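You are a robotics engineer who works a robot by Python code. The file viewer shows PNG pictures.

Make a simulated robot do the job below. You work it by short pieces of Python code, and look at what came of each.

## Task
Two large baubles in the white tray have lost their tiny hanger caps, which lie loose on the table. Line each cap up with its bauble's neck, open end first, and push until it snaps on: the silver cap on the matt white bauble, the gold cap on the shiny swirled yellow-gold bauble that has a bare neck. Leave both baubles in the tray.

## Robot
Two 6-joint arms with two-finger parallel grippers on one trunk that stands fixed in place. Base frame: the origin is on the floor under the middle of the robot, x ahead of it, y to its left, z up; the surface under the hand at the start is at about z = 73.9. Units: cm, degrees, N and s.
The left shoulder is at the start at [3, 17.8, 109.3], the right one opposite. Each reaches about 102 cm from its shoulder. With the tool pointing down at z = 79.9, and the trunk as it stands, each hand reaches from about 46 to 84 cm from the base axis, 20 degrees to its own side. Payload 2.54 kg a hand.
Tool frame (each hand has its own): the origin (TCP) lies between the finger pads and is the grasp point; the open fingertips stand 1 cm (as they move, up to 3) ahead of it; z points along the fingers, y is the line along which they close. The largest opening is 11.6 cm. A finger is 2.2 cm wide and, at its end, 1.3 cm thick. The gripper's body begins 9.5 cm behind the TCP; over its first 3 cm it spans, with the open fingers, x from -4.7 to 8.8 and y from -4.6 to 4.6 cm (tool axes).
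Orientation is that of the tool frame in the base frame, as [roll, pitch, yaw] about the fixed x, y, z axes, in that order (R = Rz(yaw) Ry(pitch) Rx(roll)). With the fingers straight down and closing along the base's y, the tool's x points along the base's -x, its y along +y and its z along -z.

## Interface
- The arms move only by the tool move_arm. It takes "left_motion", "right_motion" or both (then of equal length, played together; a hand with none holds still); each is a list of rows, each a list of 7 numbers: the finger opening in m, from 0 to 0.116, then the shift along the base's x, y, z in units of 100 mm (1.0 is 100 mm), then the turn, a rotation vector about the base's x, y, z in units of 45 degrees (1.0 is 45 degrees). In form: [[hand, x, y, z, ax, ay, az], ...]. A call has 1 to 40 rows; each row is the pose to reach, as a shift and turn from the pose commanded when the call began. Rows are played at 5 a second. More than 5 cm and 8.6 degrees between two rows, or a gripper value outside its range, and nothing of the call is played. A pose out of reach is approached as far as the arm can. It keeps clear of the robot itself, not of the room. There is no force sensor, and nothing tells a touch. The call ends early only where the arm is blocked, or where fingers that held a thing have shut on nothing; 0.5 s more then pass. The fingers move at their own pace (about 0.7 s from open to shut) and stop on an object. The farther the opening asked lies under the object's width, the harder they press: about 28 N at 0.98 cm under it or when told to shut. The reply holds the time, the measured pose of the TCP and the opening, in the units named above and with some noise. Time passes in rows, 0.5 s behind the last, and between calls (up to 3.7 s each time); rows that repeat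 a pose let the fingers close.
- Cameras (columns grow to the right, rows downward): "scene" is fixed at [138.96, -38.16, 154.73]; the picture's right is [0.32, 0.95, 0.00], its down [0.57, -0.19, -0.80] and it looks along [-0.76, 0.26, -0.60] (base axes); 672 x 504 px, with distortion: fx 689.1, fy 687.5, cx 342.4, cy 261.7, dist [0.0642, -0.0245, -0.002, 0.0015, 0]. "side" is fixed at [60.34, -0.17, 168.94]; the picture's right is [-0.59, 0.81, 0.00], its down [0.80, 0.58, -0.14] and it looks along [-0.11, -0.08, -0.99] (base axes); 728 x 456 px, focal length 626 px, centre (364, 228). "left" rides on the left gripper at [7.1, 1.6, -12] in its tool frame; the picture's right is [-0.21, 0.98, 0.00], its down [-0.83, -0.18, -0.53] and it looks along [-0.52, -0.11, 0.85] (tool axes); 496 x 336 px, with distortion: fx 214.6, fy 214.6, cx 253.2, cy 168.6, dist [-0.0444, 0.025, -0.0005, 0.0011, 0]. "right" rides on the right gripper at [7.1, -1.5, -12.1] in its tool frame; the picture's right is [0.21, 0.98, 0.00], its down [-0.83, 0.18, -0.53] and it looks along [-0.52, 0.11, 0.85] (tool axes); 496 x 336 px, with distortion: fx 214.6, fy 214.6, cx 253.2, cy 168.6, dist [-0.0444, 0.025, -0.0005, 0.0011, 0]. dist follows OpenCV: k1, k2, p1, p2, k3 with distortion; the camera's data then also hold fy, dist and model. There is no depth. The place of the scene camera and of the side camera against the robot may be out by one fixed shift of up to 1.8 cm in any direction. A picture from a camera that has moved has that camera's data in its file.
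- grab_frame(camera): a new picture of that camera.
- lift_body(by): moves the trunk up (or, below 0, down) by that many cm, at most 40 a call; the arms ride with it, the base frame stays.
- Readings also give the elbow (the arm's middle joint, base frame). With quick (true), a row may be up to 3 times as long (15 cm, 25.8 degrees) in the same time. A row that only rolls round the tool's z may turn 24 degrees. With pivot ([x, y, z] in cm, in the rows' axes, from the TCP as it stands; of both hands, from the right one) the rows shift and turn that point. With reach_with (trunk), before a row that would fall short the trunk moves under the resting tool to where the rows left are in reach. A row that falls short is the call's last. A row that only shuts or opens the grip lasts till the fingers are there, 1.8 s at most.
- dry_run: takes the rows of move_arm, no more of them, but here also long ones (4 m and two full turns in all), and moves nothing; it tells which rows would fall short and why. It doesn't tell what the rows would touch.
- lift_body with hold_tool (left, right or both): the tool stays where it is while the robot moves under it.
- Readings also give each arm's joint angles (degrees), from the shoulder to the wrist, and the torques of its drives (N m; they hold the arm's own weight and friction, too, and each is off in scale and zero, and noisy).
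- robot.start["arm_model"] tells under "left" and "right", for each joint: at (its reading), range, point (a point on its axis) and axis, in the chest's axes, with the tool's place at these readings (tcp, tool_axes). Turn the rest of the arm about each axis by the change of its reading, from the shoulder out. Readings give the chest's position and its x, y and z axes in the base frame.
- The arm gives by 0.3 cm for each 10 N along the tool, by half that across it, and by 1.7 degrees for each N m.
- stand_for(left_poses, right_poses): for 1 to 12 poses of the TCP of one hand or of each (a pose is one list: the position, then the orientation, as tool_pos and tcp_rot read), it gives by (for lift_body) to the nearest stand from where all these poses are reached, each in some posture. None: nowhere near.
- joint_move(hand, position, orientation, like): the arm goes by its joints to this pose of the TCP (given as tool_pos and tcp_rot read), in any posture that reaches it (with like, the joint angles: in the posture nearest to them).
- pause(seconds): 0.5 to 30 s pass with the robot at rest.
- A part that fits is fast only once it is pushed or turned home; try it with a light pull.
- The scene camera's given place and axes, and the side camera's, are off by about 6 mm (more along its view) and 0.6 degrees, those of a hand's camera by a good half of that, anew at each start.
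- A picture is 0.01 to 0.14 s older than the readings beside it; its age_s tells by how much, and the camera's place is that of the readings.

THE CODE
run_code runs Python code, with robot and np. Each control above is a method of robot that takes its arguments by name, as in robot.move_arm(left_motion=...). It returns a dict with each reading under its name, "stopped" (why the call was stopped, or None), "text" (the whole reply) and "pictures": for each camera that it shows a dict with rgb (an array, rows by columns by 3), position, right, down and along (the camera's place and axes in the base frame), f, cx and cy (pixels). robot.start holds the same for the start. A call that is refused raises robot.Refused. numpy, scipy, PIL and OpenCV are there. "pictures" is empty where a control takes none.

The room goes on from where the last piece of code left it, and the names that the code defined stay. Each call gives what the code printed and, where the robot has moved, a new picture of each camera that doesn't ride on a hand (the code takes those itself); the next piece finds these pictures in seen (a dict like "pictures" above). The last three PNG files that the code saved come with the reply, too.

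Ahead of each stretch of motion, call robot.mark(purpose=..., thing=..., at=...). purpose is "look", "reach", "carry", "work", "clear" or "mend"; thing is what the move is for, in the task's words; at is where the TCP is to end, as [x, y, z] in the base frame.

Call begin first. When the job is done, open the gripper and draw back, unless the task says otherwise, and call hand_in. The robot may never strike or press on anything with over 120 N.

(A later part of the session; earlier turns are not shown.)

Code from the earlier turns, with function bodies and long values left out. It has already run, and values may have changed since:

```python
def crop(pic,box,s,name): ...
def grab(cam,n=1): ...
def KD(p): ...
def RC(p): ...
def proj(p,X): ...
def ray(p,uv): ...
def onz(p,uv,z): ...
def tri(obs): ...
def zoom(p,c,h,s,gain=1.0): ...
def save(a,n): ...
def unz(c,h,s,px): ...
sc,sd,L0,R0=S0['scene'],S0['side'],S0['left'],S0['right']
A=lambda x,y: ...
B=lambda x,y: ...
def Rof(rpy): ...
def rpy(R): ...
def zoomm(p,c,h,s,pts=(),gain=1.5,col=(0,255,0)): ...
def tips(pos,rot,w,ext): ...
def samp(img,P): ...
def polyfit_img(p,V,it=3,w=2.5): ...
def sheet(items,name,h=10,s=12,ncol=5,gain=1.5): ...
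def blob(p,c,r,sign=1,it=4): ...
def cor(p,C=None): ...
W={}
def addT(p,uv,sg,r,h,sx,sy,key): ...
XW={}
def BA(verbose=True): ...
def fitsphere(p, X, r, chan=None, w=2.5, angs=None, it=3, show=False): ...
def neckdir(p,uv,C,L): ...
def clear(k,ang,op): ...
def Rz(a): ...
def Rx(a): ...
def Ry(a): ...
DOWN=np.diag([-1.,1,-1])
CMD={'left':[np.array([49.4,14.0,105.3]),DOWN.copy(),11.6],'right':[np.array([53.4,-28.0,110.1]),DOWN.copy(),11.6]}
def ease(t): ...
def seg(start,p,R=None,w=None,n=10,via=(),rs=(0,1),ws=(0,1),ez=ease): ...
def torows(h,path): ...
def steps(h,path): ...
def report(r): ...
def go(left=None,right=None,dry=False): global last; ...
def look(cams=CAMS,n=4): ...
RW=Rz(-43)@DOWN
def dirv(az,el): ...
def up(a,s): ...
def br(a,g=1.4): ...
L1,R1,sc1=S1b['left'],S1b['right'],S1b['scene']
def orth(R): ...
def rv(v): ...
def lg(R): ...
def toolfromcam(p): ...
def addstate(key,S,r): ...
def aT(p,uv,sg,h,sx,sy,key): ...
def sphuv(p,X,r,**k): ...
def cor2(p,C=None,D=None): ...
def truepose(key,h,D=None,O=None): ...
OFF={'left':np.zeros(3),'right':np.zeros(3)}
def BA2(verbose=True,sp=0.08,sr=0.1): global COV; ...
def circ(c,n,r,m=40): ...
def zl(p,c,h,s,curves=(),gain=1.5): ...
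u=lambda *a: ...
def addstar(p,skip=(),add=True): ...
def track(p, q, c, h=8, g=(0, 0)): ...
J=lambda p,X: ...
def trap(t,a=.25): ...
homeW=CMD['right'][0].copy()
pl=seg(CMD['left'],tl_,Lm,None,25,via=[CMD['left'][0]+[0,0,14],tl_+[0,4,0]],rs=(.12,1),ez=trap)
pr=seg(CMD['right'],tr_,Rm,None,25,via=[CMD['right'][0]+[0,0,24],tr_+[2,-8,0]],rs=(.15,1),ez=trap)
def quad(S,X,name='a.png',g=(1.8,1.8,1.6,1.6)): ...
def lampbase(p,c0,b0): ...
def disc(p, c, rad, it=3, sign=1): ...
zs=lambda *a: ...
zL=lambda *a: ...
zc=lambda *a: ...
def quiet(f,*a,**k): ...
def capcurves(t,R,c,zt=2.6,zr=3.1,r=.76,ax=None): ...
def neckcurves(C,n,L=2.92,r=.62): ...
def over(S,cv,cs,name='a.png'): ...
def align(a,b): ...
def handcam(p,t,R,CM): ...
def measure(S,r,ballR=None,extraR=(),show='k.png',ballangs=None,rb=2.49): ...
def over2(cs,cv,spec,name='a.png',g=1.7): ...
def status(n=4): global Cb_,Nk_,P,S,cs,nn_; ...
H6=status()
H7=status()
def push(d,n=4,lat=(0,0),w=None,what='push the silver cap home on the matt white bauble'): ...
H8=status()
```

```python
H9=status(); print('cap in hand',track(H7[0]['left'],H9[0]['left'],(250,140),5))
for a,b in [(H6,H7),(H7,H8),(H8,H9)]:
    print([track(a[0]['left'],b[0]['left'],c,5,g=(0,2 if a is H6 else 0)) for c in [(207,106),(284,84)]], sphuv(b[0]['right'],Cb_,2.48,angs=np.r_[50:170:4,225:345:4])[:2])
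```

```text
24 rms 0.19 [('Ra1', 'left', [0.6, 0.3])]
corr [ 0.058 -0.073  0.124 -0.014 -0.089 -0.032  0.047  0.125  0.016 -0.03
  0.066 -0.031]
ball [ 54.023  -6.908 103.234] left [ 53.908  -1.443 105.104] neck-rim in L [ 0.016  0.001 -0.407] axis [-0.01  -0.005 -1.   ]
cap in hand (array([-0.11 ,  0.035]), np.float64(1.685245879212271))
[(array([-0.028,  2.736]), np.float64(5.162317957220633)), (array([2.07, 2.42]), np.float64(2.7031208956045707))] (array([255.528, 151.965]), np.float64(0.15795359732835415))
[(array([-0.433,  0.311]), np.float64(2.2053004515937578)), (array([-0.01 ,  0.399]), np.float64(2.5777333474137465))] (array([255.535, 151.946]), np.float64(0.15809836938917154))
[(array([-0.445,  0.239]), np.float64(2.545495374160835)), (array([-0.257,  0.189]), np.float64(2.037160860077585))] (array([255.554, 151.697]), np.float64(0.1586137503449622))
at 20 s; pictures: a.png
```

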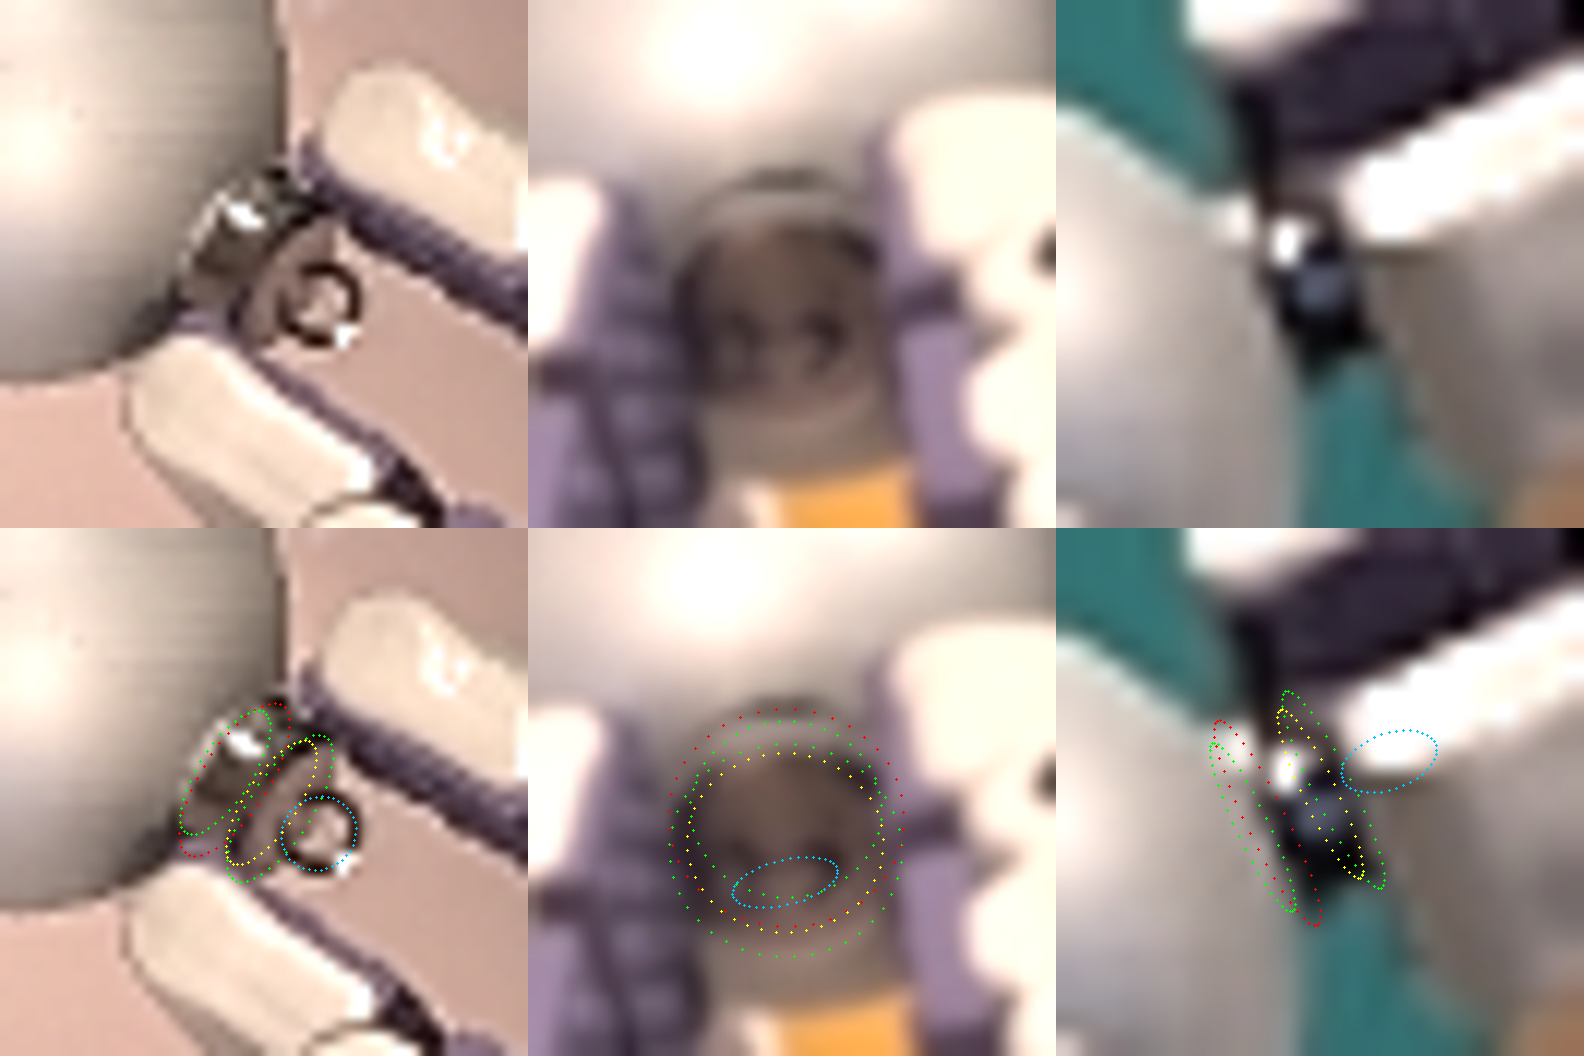

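```python
r=push(-1.12,5,what='light pull on the silver cap to check that it holds')
```

```text
stopped None t 21.0 chest [0.25, -0.04, 109.13]
left pos [53.73, -0.9, 105.25] err [-0.141  0.147  0.097] roterr [ 0.1  -0.13  0.01] w 1.53 
    j [5.1, 33.4, 0.0, 140.8, 71.1, 93.6, 88.1] tq [1.65, -19.2, 1.13, -7.64, 1.38, 0.59, 0.19]
right pos [53.99, -7.83, 104.3] err [-0.01   0.053  0.18 ] roterr [0.04 0.08 0.15] w 4.94 
    j [10.1, 27.1, 0.0, 129.3, 50.6, 97.9, -89.6] tq [0.0, -14.65, 0.81, -12.98, 1.04, -0.07, 0.15]
at 21 s; pictures: scene, side
```

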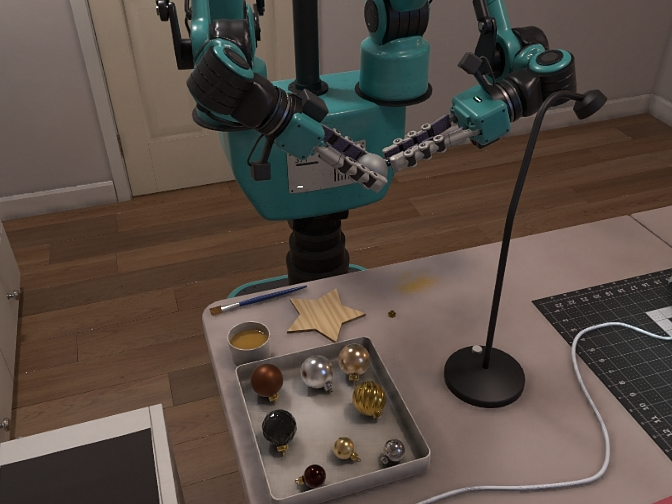

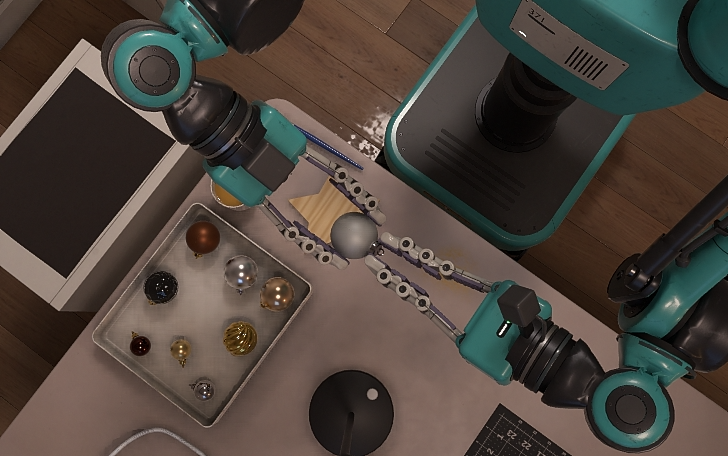

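```python
H10=status(); print('cap in hand',track(H7[0]['left'],H10[0]['left'],(250,140),5))
print(sphuv(H10[0]['right'],Cb_,2.48,angs=np.r_[50:170:4,225:345:4])[:2])
```

```text
24 rms 0.51 [('Lp1', 'scene', [1.0, 2.8]), ('Ra1', 'left', [0.6, 0.9]), ('Ra2', 'left', [0.4, -1.1])]
corr [ 0.11  -0.107 -0.006  0.029  0.038  0.075 -0.038 -0.009  0.054 -0.036
 -0.027  0.032]
ball [ 53.976  -6.461 103.307] left [ 53.84   -1.007 105.244] neck-rim in L [-0.018 -0.025 -0.395] axis [-0.001  0.001 -1.   ]
cap in hand (array([-0.117,  0.088]), np.float64(1.5856517174688933))
(array([255.744, 151.663]), np.float64(0.15849107339659538))
at 21 s; pictures: a.png
```

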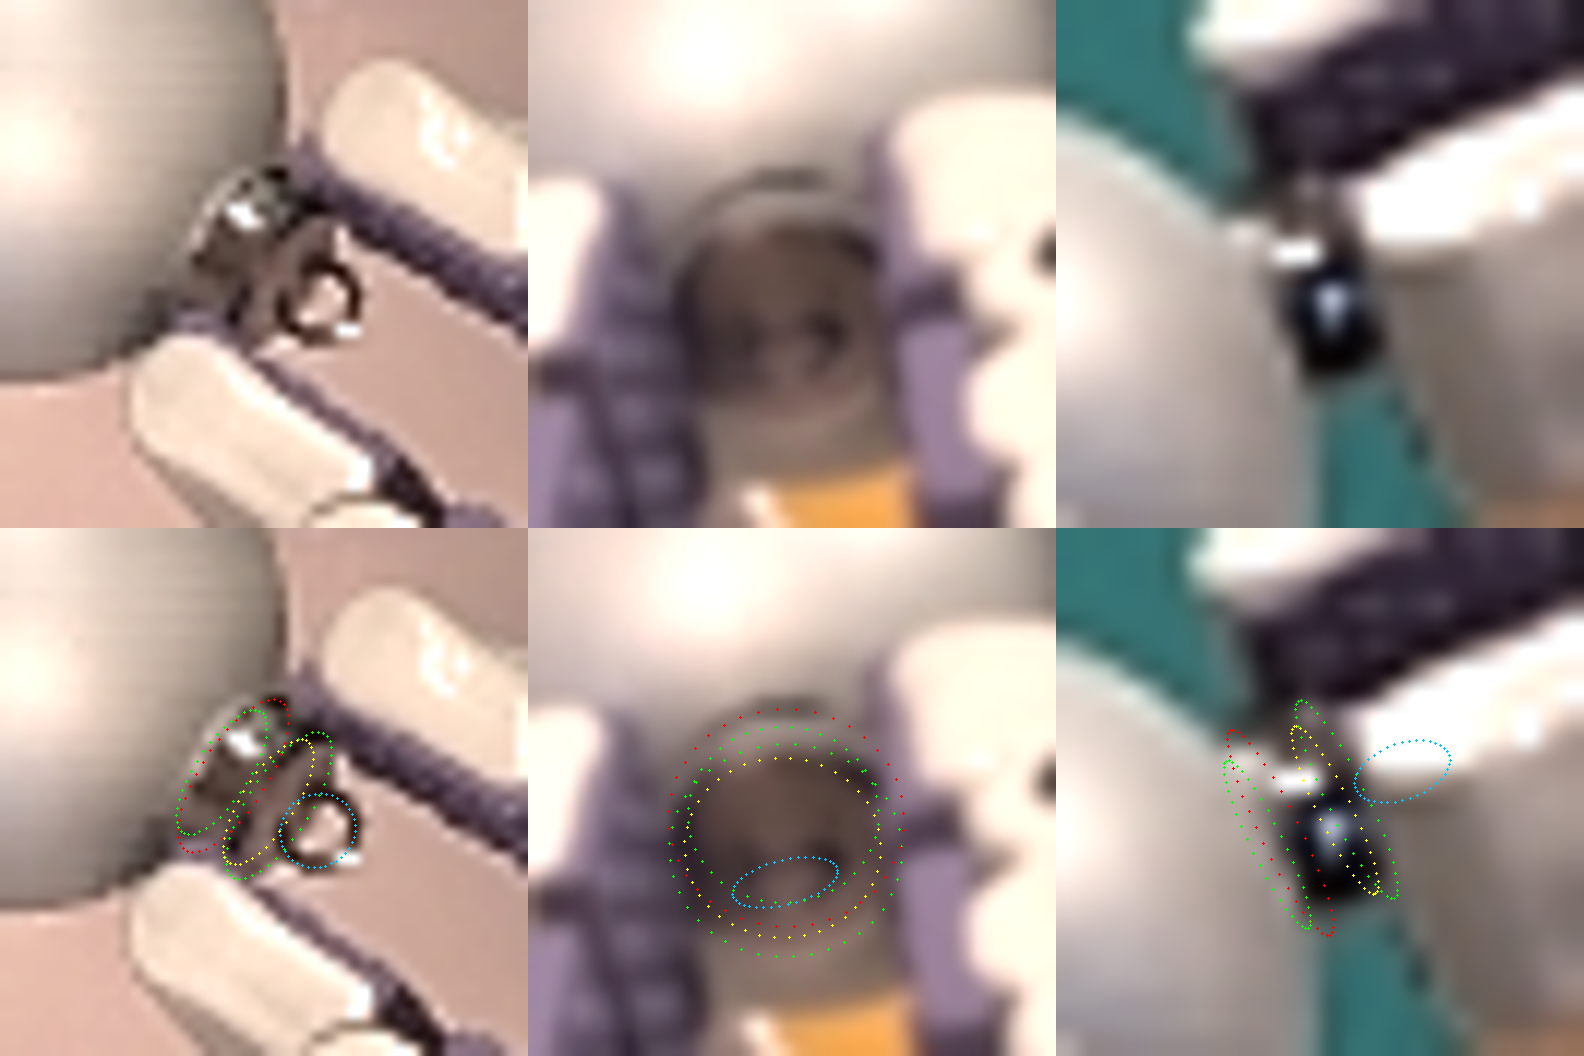

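```python
r=push(-0.19,2,what='light pull on the silver cap to check that it holds')
```

```text
stopped None t 21.5 chest [0.26, -0.04, 109.13]
left pos [53.78, -0.85, 105.27] err [-0.088  0.017  0.056] roterr [ 0.1  -0.13  0.01] w 1.53 
    j [5.1, 33.5, 0.0, 140.7, 71.0, 93.8, 88.1] tq [2.86, -18.31, 1.23, -8.24, 1.46, 0.36, 0.19]
right pos [54.03, -7.78, 104.31] err [0.03  0.103 0.19 ] roterr [0.13 0.   0.07] w 4.94 
    j [10.1, 27.1, 0.0, 129.3, 50.7, 97.8, -89.5] tq [1.56, -14.89, 0.81, -12.48, 0.54, -0.04, 0.2]
at 22 s; pictures: scene, side
```

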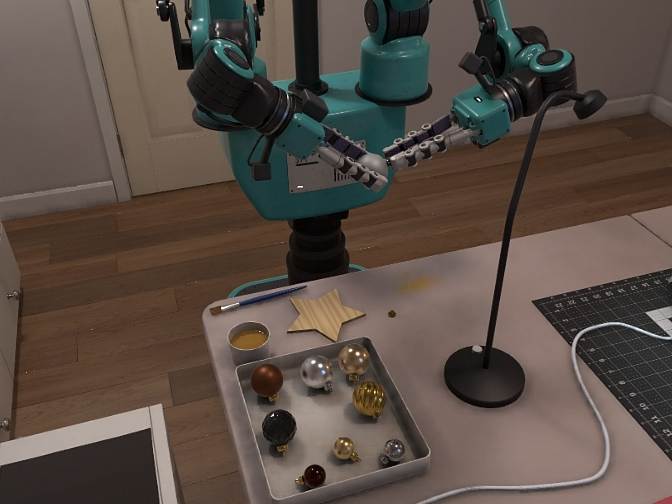

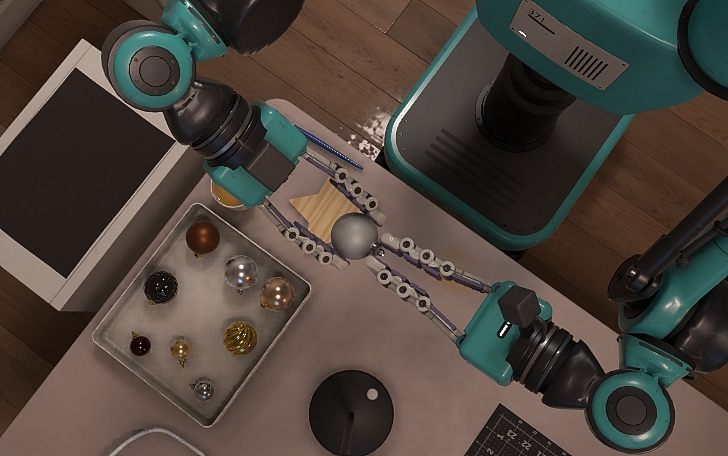

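```python
H11=status(); print('cap in hand',track(H7[0]['left'],H11[0]['left'],(250,140),5))
print(sphuv(H11[0]['right'],Cb_,2.48,angs=np.r_[50:170:4,225:345:4])[:2])
```

```text
25 rms 0.27 [('Ra1', 'left', [0.7, 0.9]), ('Ra2', 'left', [0.3, -1.0])]
corr [ 0.089 -0.095 -0.027  0.021  0.002  0.061 -0.054  0.004  0.034 -0.07
  0.016  0.02 ]
ball [ 54.003  -6.397 103.298] left [ 53.869  -0.945 105.243] neck-rim in L [-0.023 -0.027 -0.395] axis [ 0. -0. -1.]
cap in hand (array([-0.052,  0.085]), np.float64(1.2786345045742844))
(array([255.76 , 151.657]), np.float64(0.15851327661639006))
at 22 s; pictures: a.png
```

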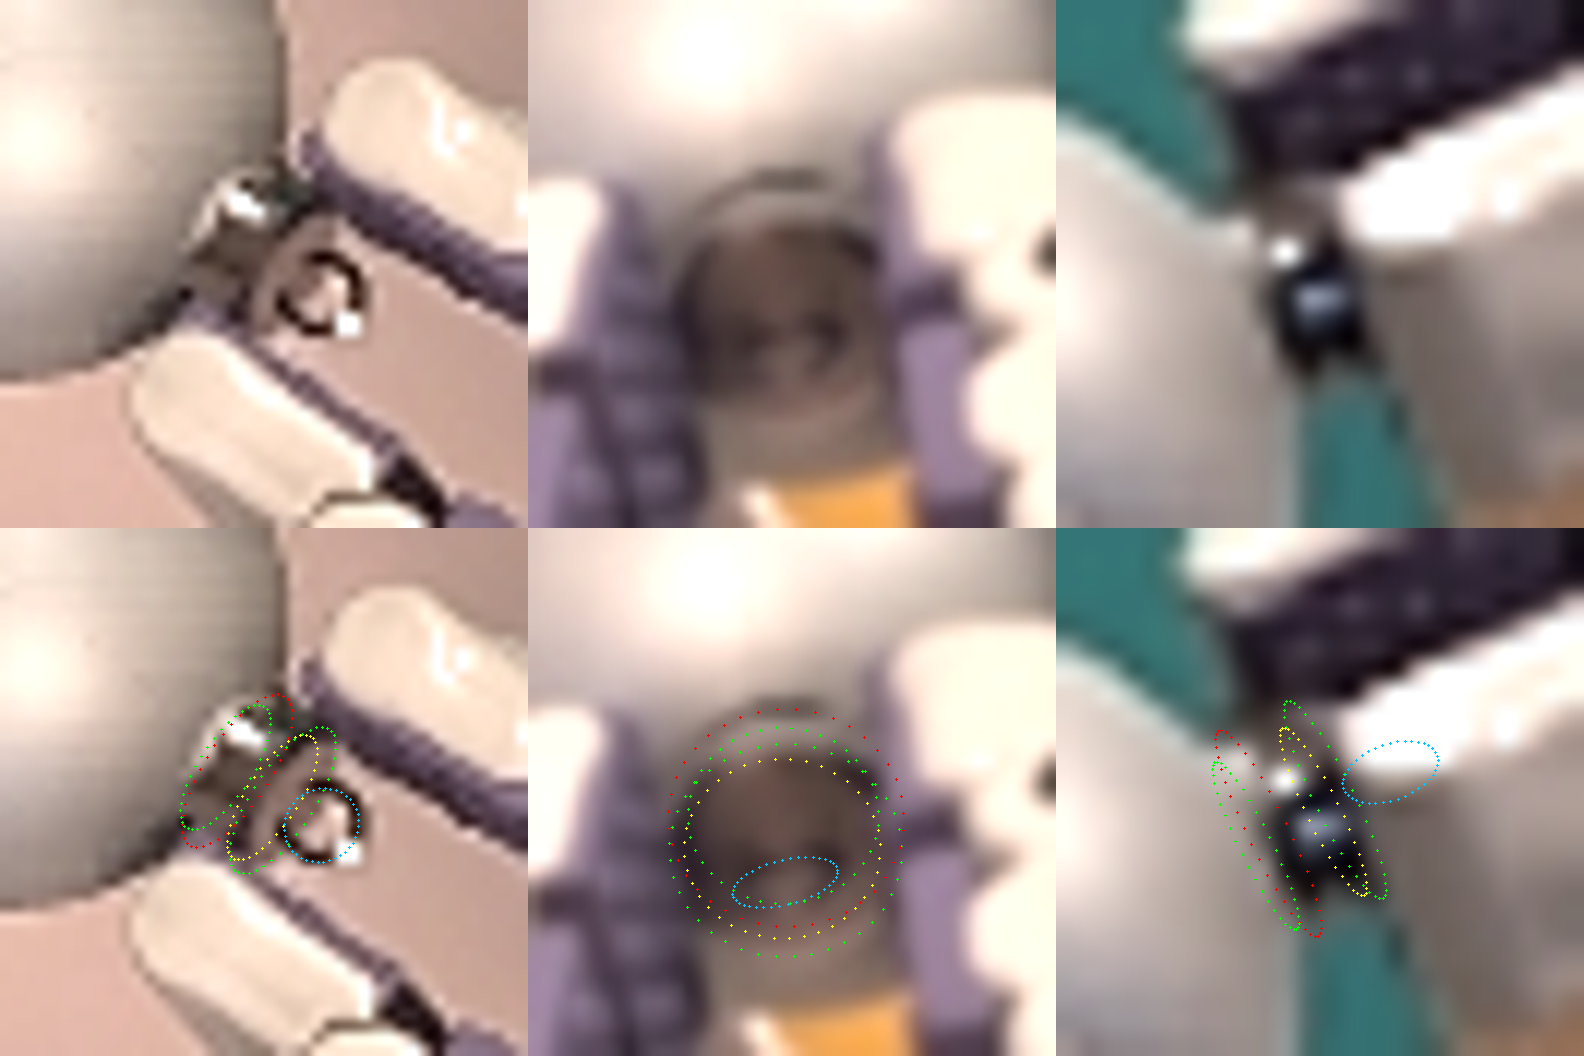

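```python
p0,Rl,_=CMD['left']; ax=Rl[:,2]
path=[[p0+ax*0.12,Rl,2.6],[p0+ax*0.12,Rl,2.8]]+seg([p0+ax*.12,Rl,2.8],p0-ax*2.4+[-.3,0,0],n=4)
robot.mark(purpose='clear',thing='silver cap on the matt white bauble',at=[round(float(v),1) for v in path[-1][0]])
r=go(path)
S12=look(n=3); quad(S12,Nk_)
LAMP=[(np.array([72.5,5.9,z]),.7) for z in np.arange(76,104,2)]+[(x,.7) for x in np.linspace([72.5,5.9,103],[67.3,11.2,114.2],8)]+[(x,1.2) for x in np.linspace([67.3,11.2,114.2],[65.3,15,117.5],4)]+[(x,1.2) for x in np.linspace([65.3,15,117.5],[64.6,20,114.5],4)]+[(np.array([64.6,20.9,113.8]),3.0)]
def spheres(h,p,R):
    sy=1 if h=='left' else -1
    L=[((0,0,1.5),3),((0,0,-3),4),((0,0,-7),4),((0,0,-12),6.3),((-6,0,-12),3),((0,0,-18),4),((0,0,-24.5),5.8),((7.8,1.6*sy,-13.3),2.8)]
    out=[(p+R@np.array(c),r_) for c,r_ in L]; wr=p-24.5*R[:,2]; u=wr[:2]-[3,17.8*sy]; u=np.r_[u/np.linalg.norm(u),0]
    return out+[(wr-10*u,5.8),(wr-17*u+[0,0,5],4.5),(wr-24*u+[0,0,10],4.5)]
def gap(A_,B_): return min(np.linalg.norm(a-b)-ra-rb for a,ra in A_ for b,rb in B_)
def check(pl,pr):
    n=len(pl or pr); pl=pl or [CMD['left']]*n; pr=pr or [CMD['right']]*n
    SL=[spheres('left',a[0],a[1]) for a in pl]; SR=[spheres('right',a[0],a[1]) for a in pr]
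    print('lamp-left',np.round([gap(s,LAMP) for s in SL],1));print('lamp-right',round(min(gap(s,LAMP) for s in SR),1));print('arms',np.round([gap(a,b) for a,b in zip(SL,SR)],1))
check(pl,pr)
```

```text
stopped None t 23.3 chest [0.26, -0.02, 109.13]
left pos [53.38, 1.55, 106.09] err [-0.148  0.145  0.103] roterr [ 0.1  -0.03  0.03] w 2.79 
    j [8.0, 32.4, 0.0, 139.4, 71.0, 96.5, 87.3] tq [1.2, -18.81, 1.12, -8.24, 1.46, 0.32, 0.21]
right pos [54.03, -7.85, 104.28] err [0.03  0.033 0.16 ] roterr [0.03 0.02 0.07] w 4.94 
    j [10.1, 27.1, 0.0, 129.3, 50.6, 97.8, -89.6] tq [-0.14, -15.39, 0.72, -12.87, 1.03, 0.18, 0.17]
[array([248., 125.]), array([376., 250.]), array([389., 161.]), array([252., 168.])]
lamp-left [12.8 12.7 12.7 12.6 12.4 10.8  8.9  6.9  4.8  2.9  1.1 -0.4 -1.7 -2.5
 -3.  -3.1 -2.8 -2.2 -1.4 -0.3  0.8  1.7  2.5  2.9  3.1]
lamp-right 18.6
arms [15.8 15.9 16.  16.3 16.4 16.6 17.1 17.5 18.5 18.9 19.  19.1 17.5 15.6
 13.7 11.7  9.8  7.8  5.9  4.3  2.9  1.9  1.1  0.6  0.5]
at 23 s; pictures: scene, side, a.png
```

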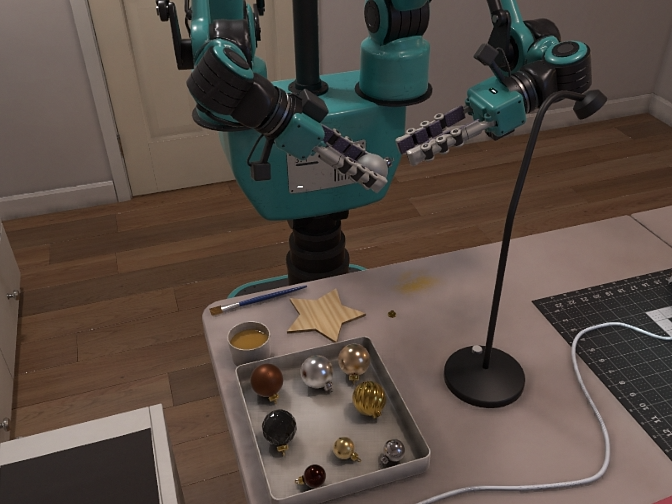

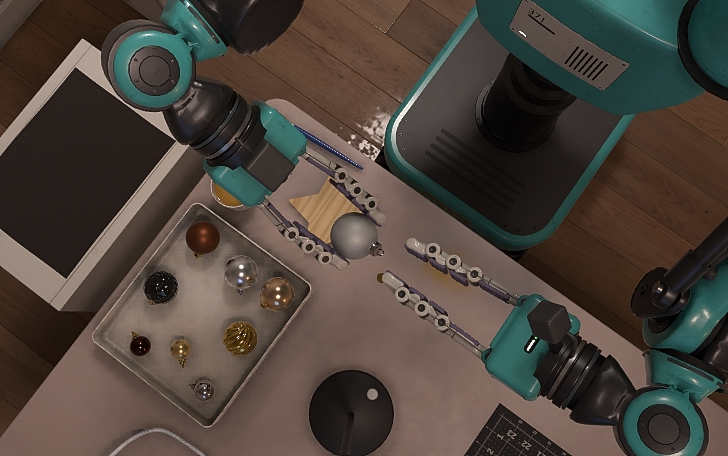

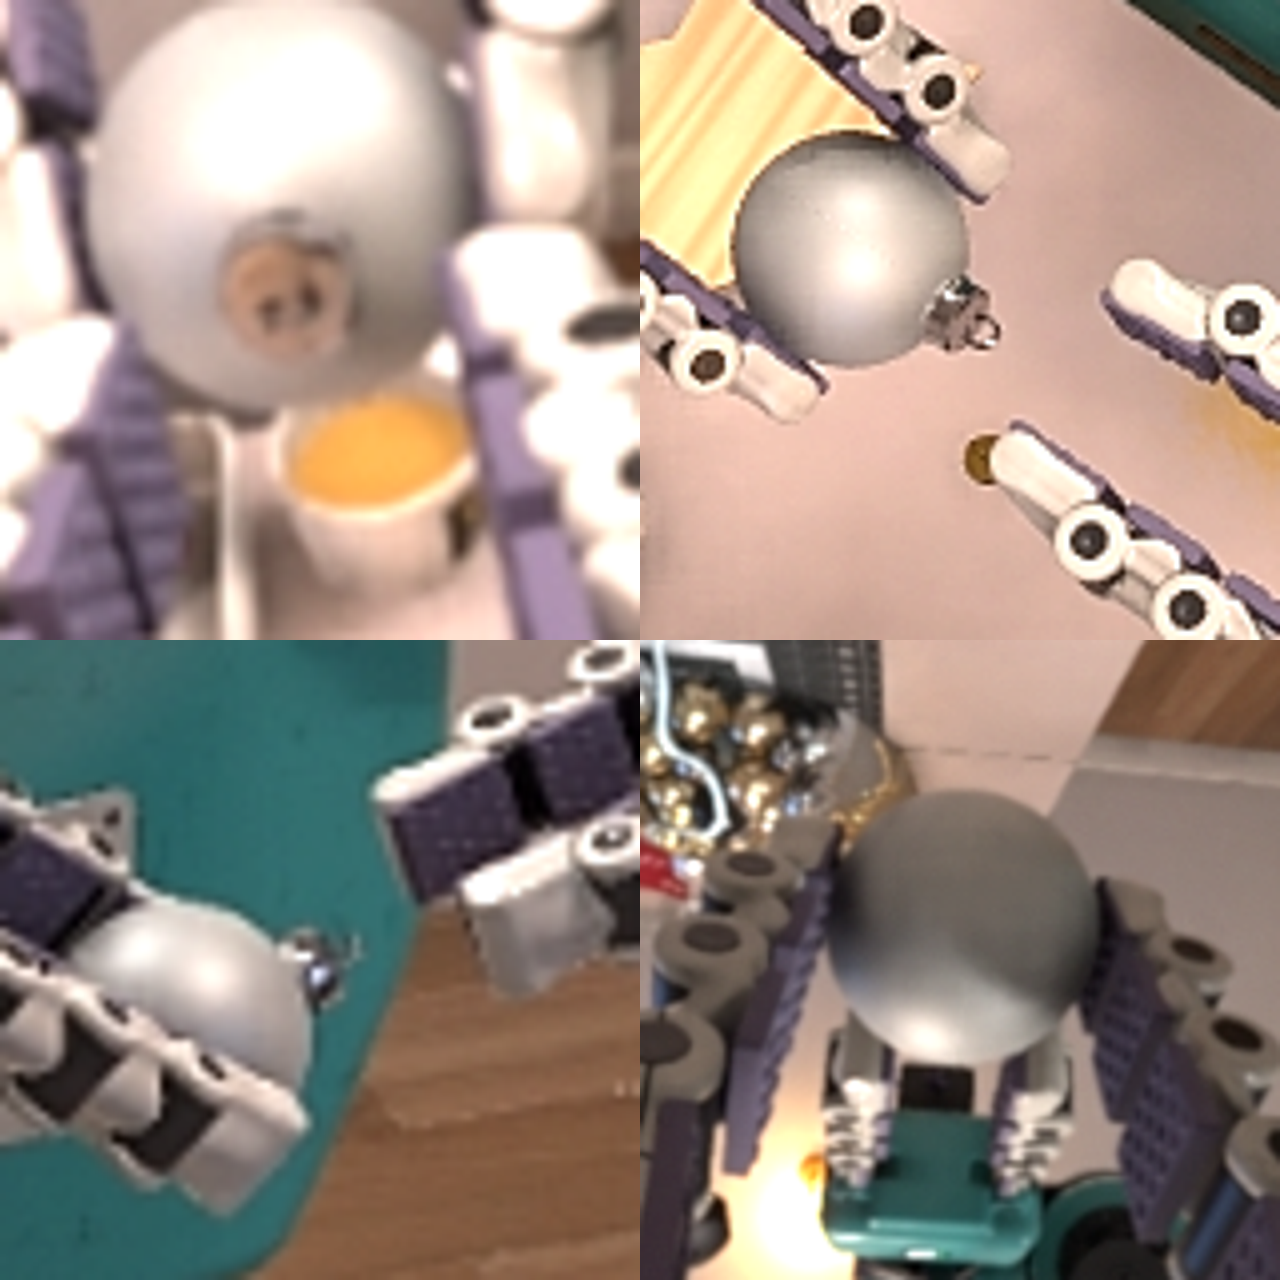

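```python
# gold neck direction from the swirl pole (right camera, state 1) and the scene camera
Cg=XW['gold']; uvg=[w[1] for w in W['gold'] if w[0] is R1][0]
print(neckdir(cor2(R1),unz(uvg,36,5,(145,103)),Cg,2.45))
ims=[]
for az,el in [(7,-35),(9,-30),(10,-25)]:
    pc=cor(sc); c=proj(pc,Cg+2*dirv(7,-33))[0]; ims.append(zl(pc,c,14,12,[proj(pc,x) for x in neckcurves(Cg,dirv(az,el))],2))
save(np.hstack([zl(pc,c,14,12,[],2)]+ims),'a.png')
def boxpts(lo,hi,d=.15): return np.stack(np.meshgrid(*[np.linspace(a,b,int((b-a)/d)+2) for a,b in zip(lo,hi)]),-1).reshape(-1,3)
def fingerclear(tR,RR,tL,RL,wl=2.4):
    P_=np.vstack([boxpts([-1.1,wl/2,-1],[1.1,wl/2+1.35,3.0]),boxpts([-1.25,wl/2,-1],[1.25,wl/2+2,0.9])]); P_=np.vstack([P_,P_*[1,-1,1]]); Q=(tL+P_@RL.T-tR)@RR; Q[:,1]=np.abs(Q[:,1])
    return min(np.linalg.norm(Q-np.clip(Q,lo,hi),axis=1).min() for lo,hi in [([-1.1,2.48,-5],[1.1,3.85,2.85]),([-1.25,2.48,-5],[1.25,4.5,.9])])
ng=dirv(8,-32)
for ca in (143,146,150):
    RG=Rz(ca-90)@DOWN; nG=RG.T@ng; Rm2=Rx(47)@Rz(82)@RG; n2=Rm2@nG
    print(ca,nG,clear('gold',ca,5.7),[(y,round(fingerclear(-Rm2@[0,0,1.9],Rm2,n2*(2.54+3.25),Rx(-75)@Rz(y)@DOWN),2)) for y in (90,100,105,110,120,130,140,150)])
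print([onz(cor(sd),B(*b),77.35) for b in [(700,392),(525,635),(350,878)]])
print([onz(cor2(R1),np.array(u)/2-[.25,.25+336],77.35) for u in [(722,740),(745,820),(768,900)]])
save(zoom(R1,(335,85),60,8,1.8),'b.png')
```

```text
(array([-0.838, -0.123,  0.531]), np.float64(-171.62700303902287), np.float64(32.07782570584831), np.float64(3.4509261408945804))
143 [-0.6  -0.6   0.53] [(0.56, 'wall'), (1.84, 'champ')] [(90, np.float64(0.0)), (100, np.float64(0.0)), (105, np.float64(0.0)), (110, np.float64(0.0)), (120, np.float64(0.23)), (130, np.float64(0.47)), (140, np.float64(0.71)), (150, np.float64(0.92))]
146 [-0.567 -0.63   0.53 ] [(0.71, 'wall'), (1.71, 'champ')] [(90, np.float64(0.0)), (100, np.float64(0.0)), (105, np.float64(0.0)), (110, np.float64(0.0)), (120, np.float64(0.23)), (130, np.float64(0.47)), (140, np.float64(0.71)), (150, np.float64(0.78))]
150 [-0.522 -0.668  0.53 ] [(0.92, 'wall'), (1.57, 'champ')] [(90, np.float64(0.0)), (100, np.float64(0.0)), (105, np.float64(0.0)), (110, np.float64(0.0)), (120, np.float64(0.23)), (130, np.float64(0.47)), (140, np.float64(0.71)), (150, np.float64(0.6))]
[array([63.146, -9.204, 77.35 ]), array([73.731, -9.08 , 77.35 ]), array([84.046, -8.958, 77.35 ])]
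[array([69.929, -9.367, 77.35 ]), array([73.338, -9.313, 77.35 ]), array([77.444, -9.24 , 77.35 ])]
at 23 s; pictures: a.png, b.png
```

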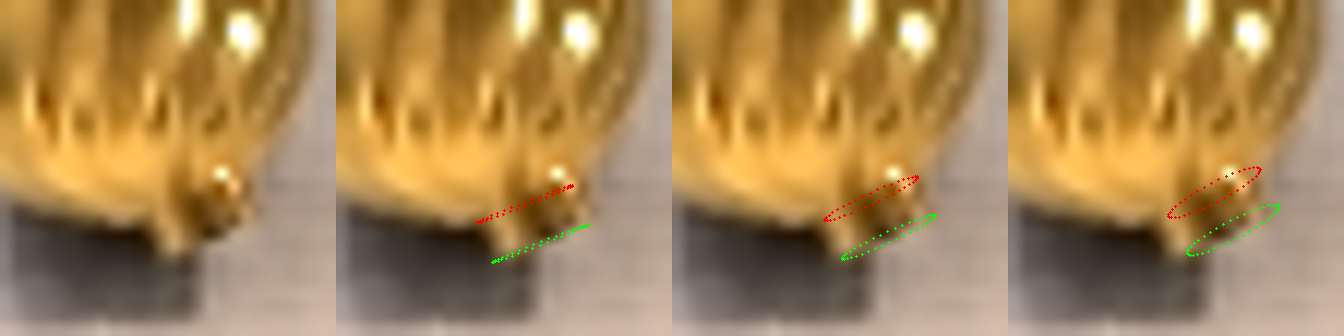

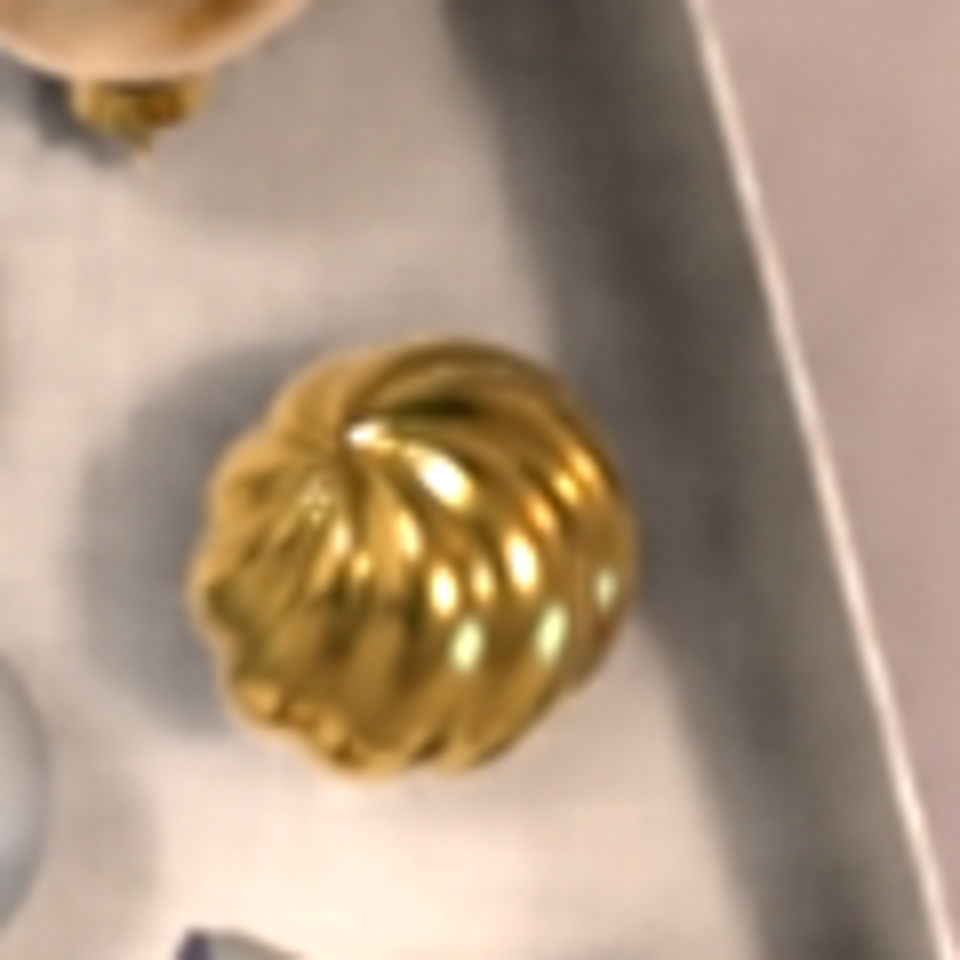

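```python
def segf(start,p,Rf,w=None,n=10,via=(),rs=(0,1),ws=(0,1),ez=trap):
    # like seg, but the orientation follows Rf(s), s in 0..1
    out=seg(start,p,None,w,n,via,rs,ws,ez); res=lg(start[1]@Rf(0).T)
    for i,o in enumerate(out):
        s=ez(np.clip(((i+1)/n-rs[0])/(rs[1]-rs[0]),0,1)); o[1]=rv(res*(1-s))@Rf(s)
    return out
hl=np.r_[XW['gcap'][:2]+[0.05,-0.1],79.3]; hr=np.r_[homeW[:2],83.8]
pl=segf(CMD['left'],hl,lambda s:Rx(-71.2*(1-s))@Rz(90+30*s)@DOWN,2.4,23,via=[CMD['left'][0]+[-4,3,-4],hl+[-1,0,11]],rs=(0,.9),ws=(0,.04))
pr=segf(CMD['right'],hr,lambda s:Rx(51*(1-s))@Rz(126*(1-s))@RW,None,23,via=[CMD['right'][0]+[3,-8,0],hr+[0,0,17]],rs=(0,.95))
check(pl,pr); go(pl,pr,dry=True)
for a,b in list(zip(pl,pr))[-6:]: print(a[0],b[0],lg(b[1]@RW.T))
```

```text
lamp-left [ 3.3  3.5  3.7  4.   4.3  4.5  4.7  4.9  5.1  5.5  6.   6.8  7.3  8.
  8.8  9.7 10.8 12.  12.6 12.9 13.  13.  13.1]
lamp-right 18.6
arms [ 1.3  1.7  2.5  3.6  5.   6.7  8.5 10.1 11.7 13.2 14.6 15.9 15.1 14.2
 13.3 11.3  9.6  8.4  7.6  7.   6.7  6.5  6.4]
[(np.float64(1.9517886863412544), np.float64(4.968017573267854)), (np.float64(2.2723881476649095), np.float64(8.293868233147629))]
every row is in reach
[53.63  -1.834 83.475] [ 71.819 -20.123  89.596] [ 4.211 -0.384 10.427]
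[53.824 -1.994 81.971] [ 72.214 -20.247  87.652] [ 2.312 -0.115  5.716]
[53.96  -2.074 80.801] [ 72.408 -20.306  86.03 ] [ 0.975 -0.02   2.409]
[54.047 -2.105 79.966] [ 72.483 -20.328  84.812] [ 0.206 -0.001  0.508]
[54.095 -2.112 79.466] [ 72.5   -20.333  84.056] [0. 0. 0.]
[54.111 -2.113 79.3  ] [ 72.501 -20.333  83.8  ] [0. 0. 0.]
at 23 s; pictures: scene, side
```

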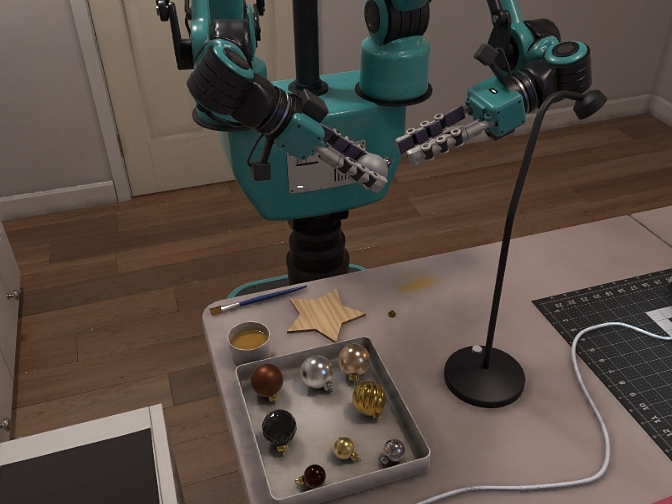

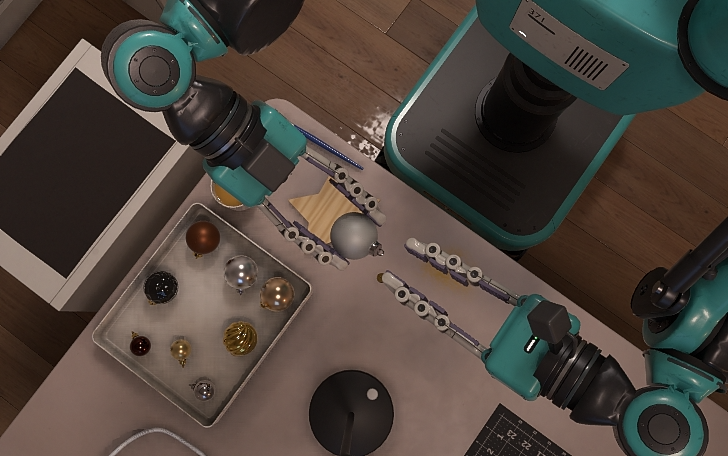

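```python
hr=np.r_[homeW[:2],78.45]
pl=segf(CMD['left'],hl,lambda s:Rx(-71.2*(1-s))@Rz(90+30*s)@DOWN,2.4,28,via=[CMD['left'][0]+[-4,3,-4],hl+[-1,0,11]],rs=(0,.9),ws=(0,.03))
pr=segf(CMD['right'],hr,lambda s:Rx(51*(1-s))@Rz(126*(1-s))@RW,None,28,via=[CMD['right'][0]+[4,-8,0],hr+[0,0,22],hr+[0,0,9]],rs=(0,.78))
check(pl,pr); print(steps('right',pr))
for b in pr[-9:]: print(b[0],lg(b[1]@RW.T))
assert all(np.linalg.norm(b[0][:2]-hr[:2])<.15 and np.linalg.norm(lg(b[1]@RW.T))<1.5 for b in pr if b[0][2]<83.5)
robot.mark(purpose='carry',thing='matt white bauble back into the white tray (left hand on to the gold cap)',at=[round(float(v),1) for v in hr])
r=go(pl,pr)
```

```text
lamp-left [ 3.3  3.4  3.6  3.8  4.   4.2  4.5  4.6  4.8  4.9  5.1  5.4  5.8  6.4
  6.9  7.4  8.   8.6  9.3 10.2 11.1 12.  12.5 12.8 13.  13.  13.  13.1]
lamp-right 18.6
arms [ 1.2  1.6  2.3  3.3  4.6  6.1  7.9  9.8 11.5 13.1 14.6 15.9 17.  18.
 16.8 14.6 12.4 10.6  9.1  8.   7.2  6.6  6.1  5.8  5.7  5.6  5.6  5.6]
(np.float64(1.9154866591857374), np.float64(8.297664988343433))
[ 72.014 -20.169  86.782] [ 0.965 -0.02   2.385]
[ 72.263 -20.255  84.884] [ 0.201 -0.001  0.497]
[ 72.404 -20.302  83.124] [0. 0. 0.]
[ 72.468 -20.322  81.653] [0. 0. 0.]
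[ 72.492 -20.33   80.472] [0. 0. 0.]
[ 72.5   -20.333  79.573] [0. 0. 0.]
[ 72.501 -20.333  78.944] [0. 0. 0.]
[ 72.501 -20.333  78.573] [0. 0. 0.]
[ 72.501 -20.333  78.45 ] [0. 0. 0.]
stopped None t 29.3 chest [0.43, -0.1, 109.18]
left pos [53.98, -2.07, 79.35] err [-0.131  0.043  0.05 ] roterr [0.07 0.27 0.1 ] w 2.4 
    j [-21.4, 50.1, 0.0, 148.0, 0.0, 90.1, 141.4] tq [0.94, -21.79, 1.17, -6.42, -0.29, 0.12, 0.26]
right pos [72.35, -20.37, 78.83] err [-0.151 -0.037  0.38 ] roterr [-0.08  0.21  0.  ] w 4.94 
    j [2.0, 67.4, 0.0, 125.9, 0.0, 89.9, 40.9] tq [-0.64, -23.34, 1.09, -13.63, -0.12, 0.1, 0.19]
at 29 s; pictures: scene, side
```

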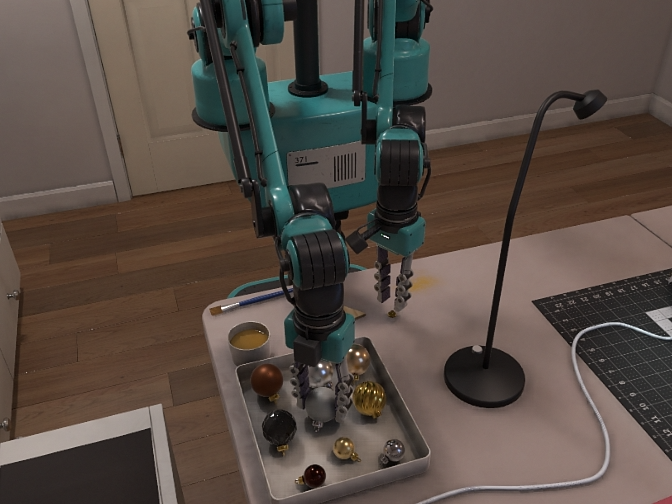

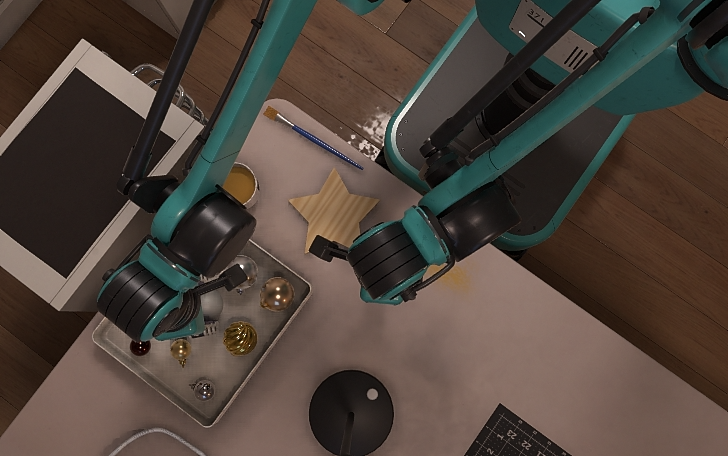

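```python
S13=look()
for h in ['left','right']: t,R=toolfromcam(S13[h]); print(h,t+R@OFF[h],rpy(R))
print(lampbase(S13['side'],(351,413),(372,394)))
save(np.vstack([np.hstack([zoom(S13['left'],(253,140),35,10,1.5),zoom(S13['scene'],(392,303),25,14,1.6)]),np.hstack([zoom(S13['right'],(250,160),70,5,1.5),zoom(S13['scene'],(322,405),50,7,1.6)])]),'a.png')
print(sphuv(S13['scene'],XW['white'],2.48)[:2],sphuv(sc,XW['white'],2.48)[:2])
```

```text
left [54.221 -2.183 79.428] [179.855   0.154 -59.877]
right [ 72.402 -20.339  78.711] [-179.775    0.051  137.088]
(array([72.518,  5.916,  6.127]), array([68.472,  6.727, 76.26 ]), np.float64(168.66871773429511))
(array([321.837, 404.125]), np.float64(0.02464884714375304)) (array([322.18 , 405.219]), np.float64(0.024441481602925873))
at 29 s; pictures: a.png
```

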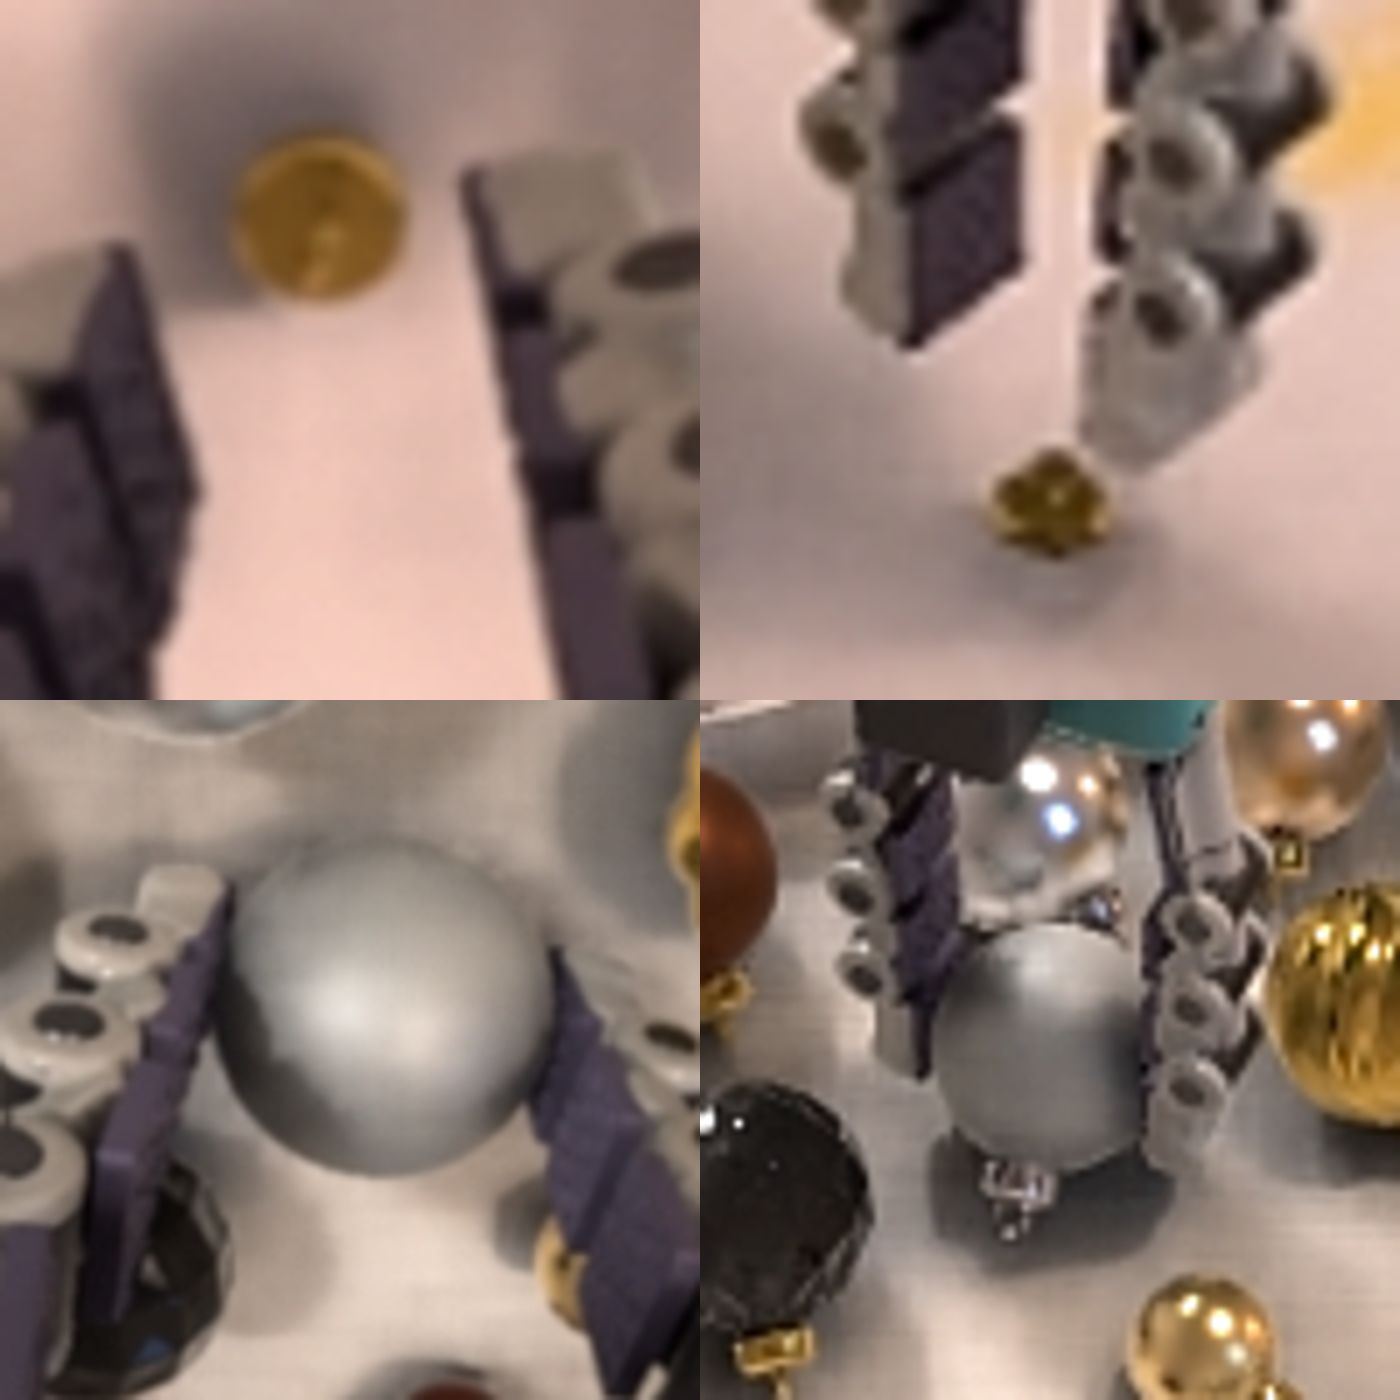

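```python
addstate(13,S13,last); L13,sc13=S13['left'],S13['scene']
u=lambda *a:unz((253,140),35,10,a); v=lambda *a:unz((392,303),25,14,a)
W['gcap'].append((L13,u(320,224),.4))
aT(L13,u(127,241),.5,'left',1,-1,'w3');aT(L13,u(204,492),.5,'left',-1,-1,'w3');aT(L13,u(457,170),.5,'left',1,1,'w3')
aT(sc13,v(212,355),.4,'left',1,1,'w3');aT(sc13,v(327,268),.4,'left',-1,1,'w3')
addstar(L13)
txt=quiet(BA2); print('\n'.join(l for l in txt.split('\n') if '13 rms' in l or l.startswith(('(13','(4','(3','{','gc','sca','gold'))))
t,R=truepose(13,'left'); print(R.T@(XW['gcap']-t),XW['gcap']-t, lg(R@CMD['left'][1].T))
save(up(br(L13['rgb']),2),'a.png')
```

```text
3 [-1.064 -2.251]
4 [-1.976 -1.684]
left 13 rms 0.28 []
scene 13 rms 0.23 []
{'scene': array([-0.608,  0.194,  1.677, -0.02 ,  0.412, -0.155]), 'side': array([-0.067, -0.496,  0.57 ,  0.046,  0.188, -0.039]), 'left': array([ 0.122,  0.416,  0.223,  0.161, -0.251,  0.069]), 'right': array([-0.209, -0.061, -0.145,  0.586,  0.015,  0.009])} {'left': array([ 0.036, -0.008,  0.041]), 'right': array([-0.021,  0.068, -0.027])} {'open': np.float64(0.9352780756642859), 'w3': np.float64(2.8707960654316462), 'w6': np.float64(2.617026976009053)} [0.065 0.068 0.086]
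(3, 'left') [ 0.014 -0.053 -0.045  0.047 -0.014 -0.048] [49.976  5.093 76.845] [49.99, 5.04, 76.8]
(3, 'right') [ 0.032 -0.002 -0.003  0.067  0.009  0.086] [ 72.378 -20.298  78.673] [72.41, -20.3, 78.67]
(4, 'left') [-0.082  0.006 -0.021 -0.015  0.023  0.006] [50.112  5.054 76.831] [50.03, 5.06, 76.81]
(4, 'right') [0.022 0.013 0.093 0.054 0.043 0.023] [ 72.378 -20.343  78.597] [72.4, -20.33, 78.69]
(13, 'left') [-0.146  0.06  -0.019  0.014  0.034 -0.009] [54.058 -2.111 79.404] [53.98, -2.07, 79.35]
(13, 'right') [-0.024 -0.014  0.056  0.061  0.047 -0.044] [ 72.374 -20.356  78.774] [72.35, -20.37, 78.83]
gcap [54.071 -2.031 74.099] [0.041 0.041 0.094]
scap [50.057  4.982 74.121] [0.044 0.039 0.094]
gold [ 73.276 -13.303  76.799] [0.053 0.047 0.105]
[-0.045 -0.067  5.305] [ 0.013  0.079 -5.305] [0.075 0.237 0.114]
at 29 s; pictures: a.png
```

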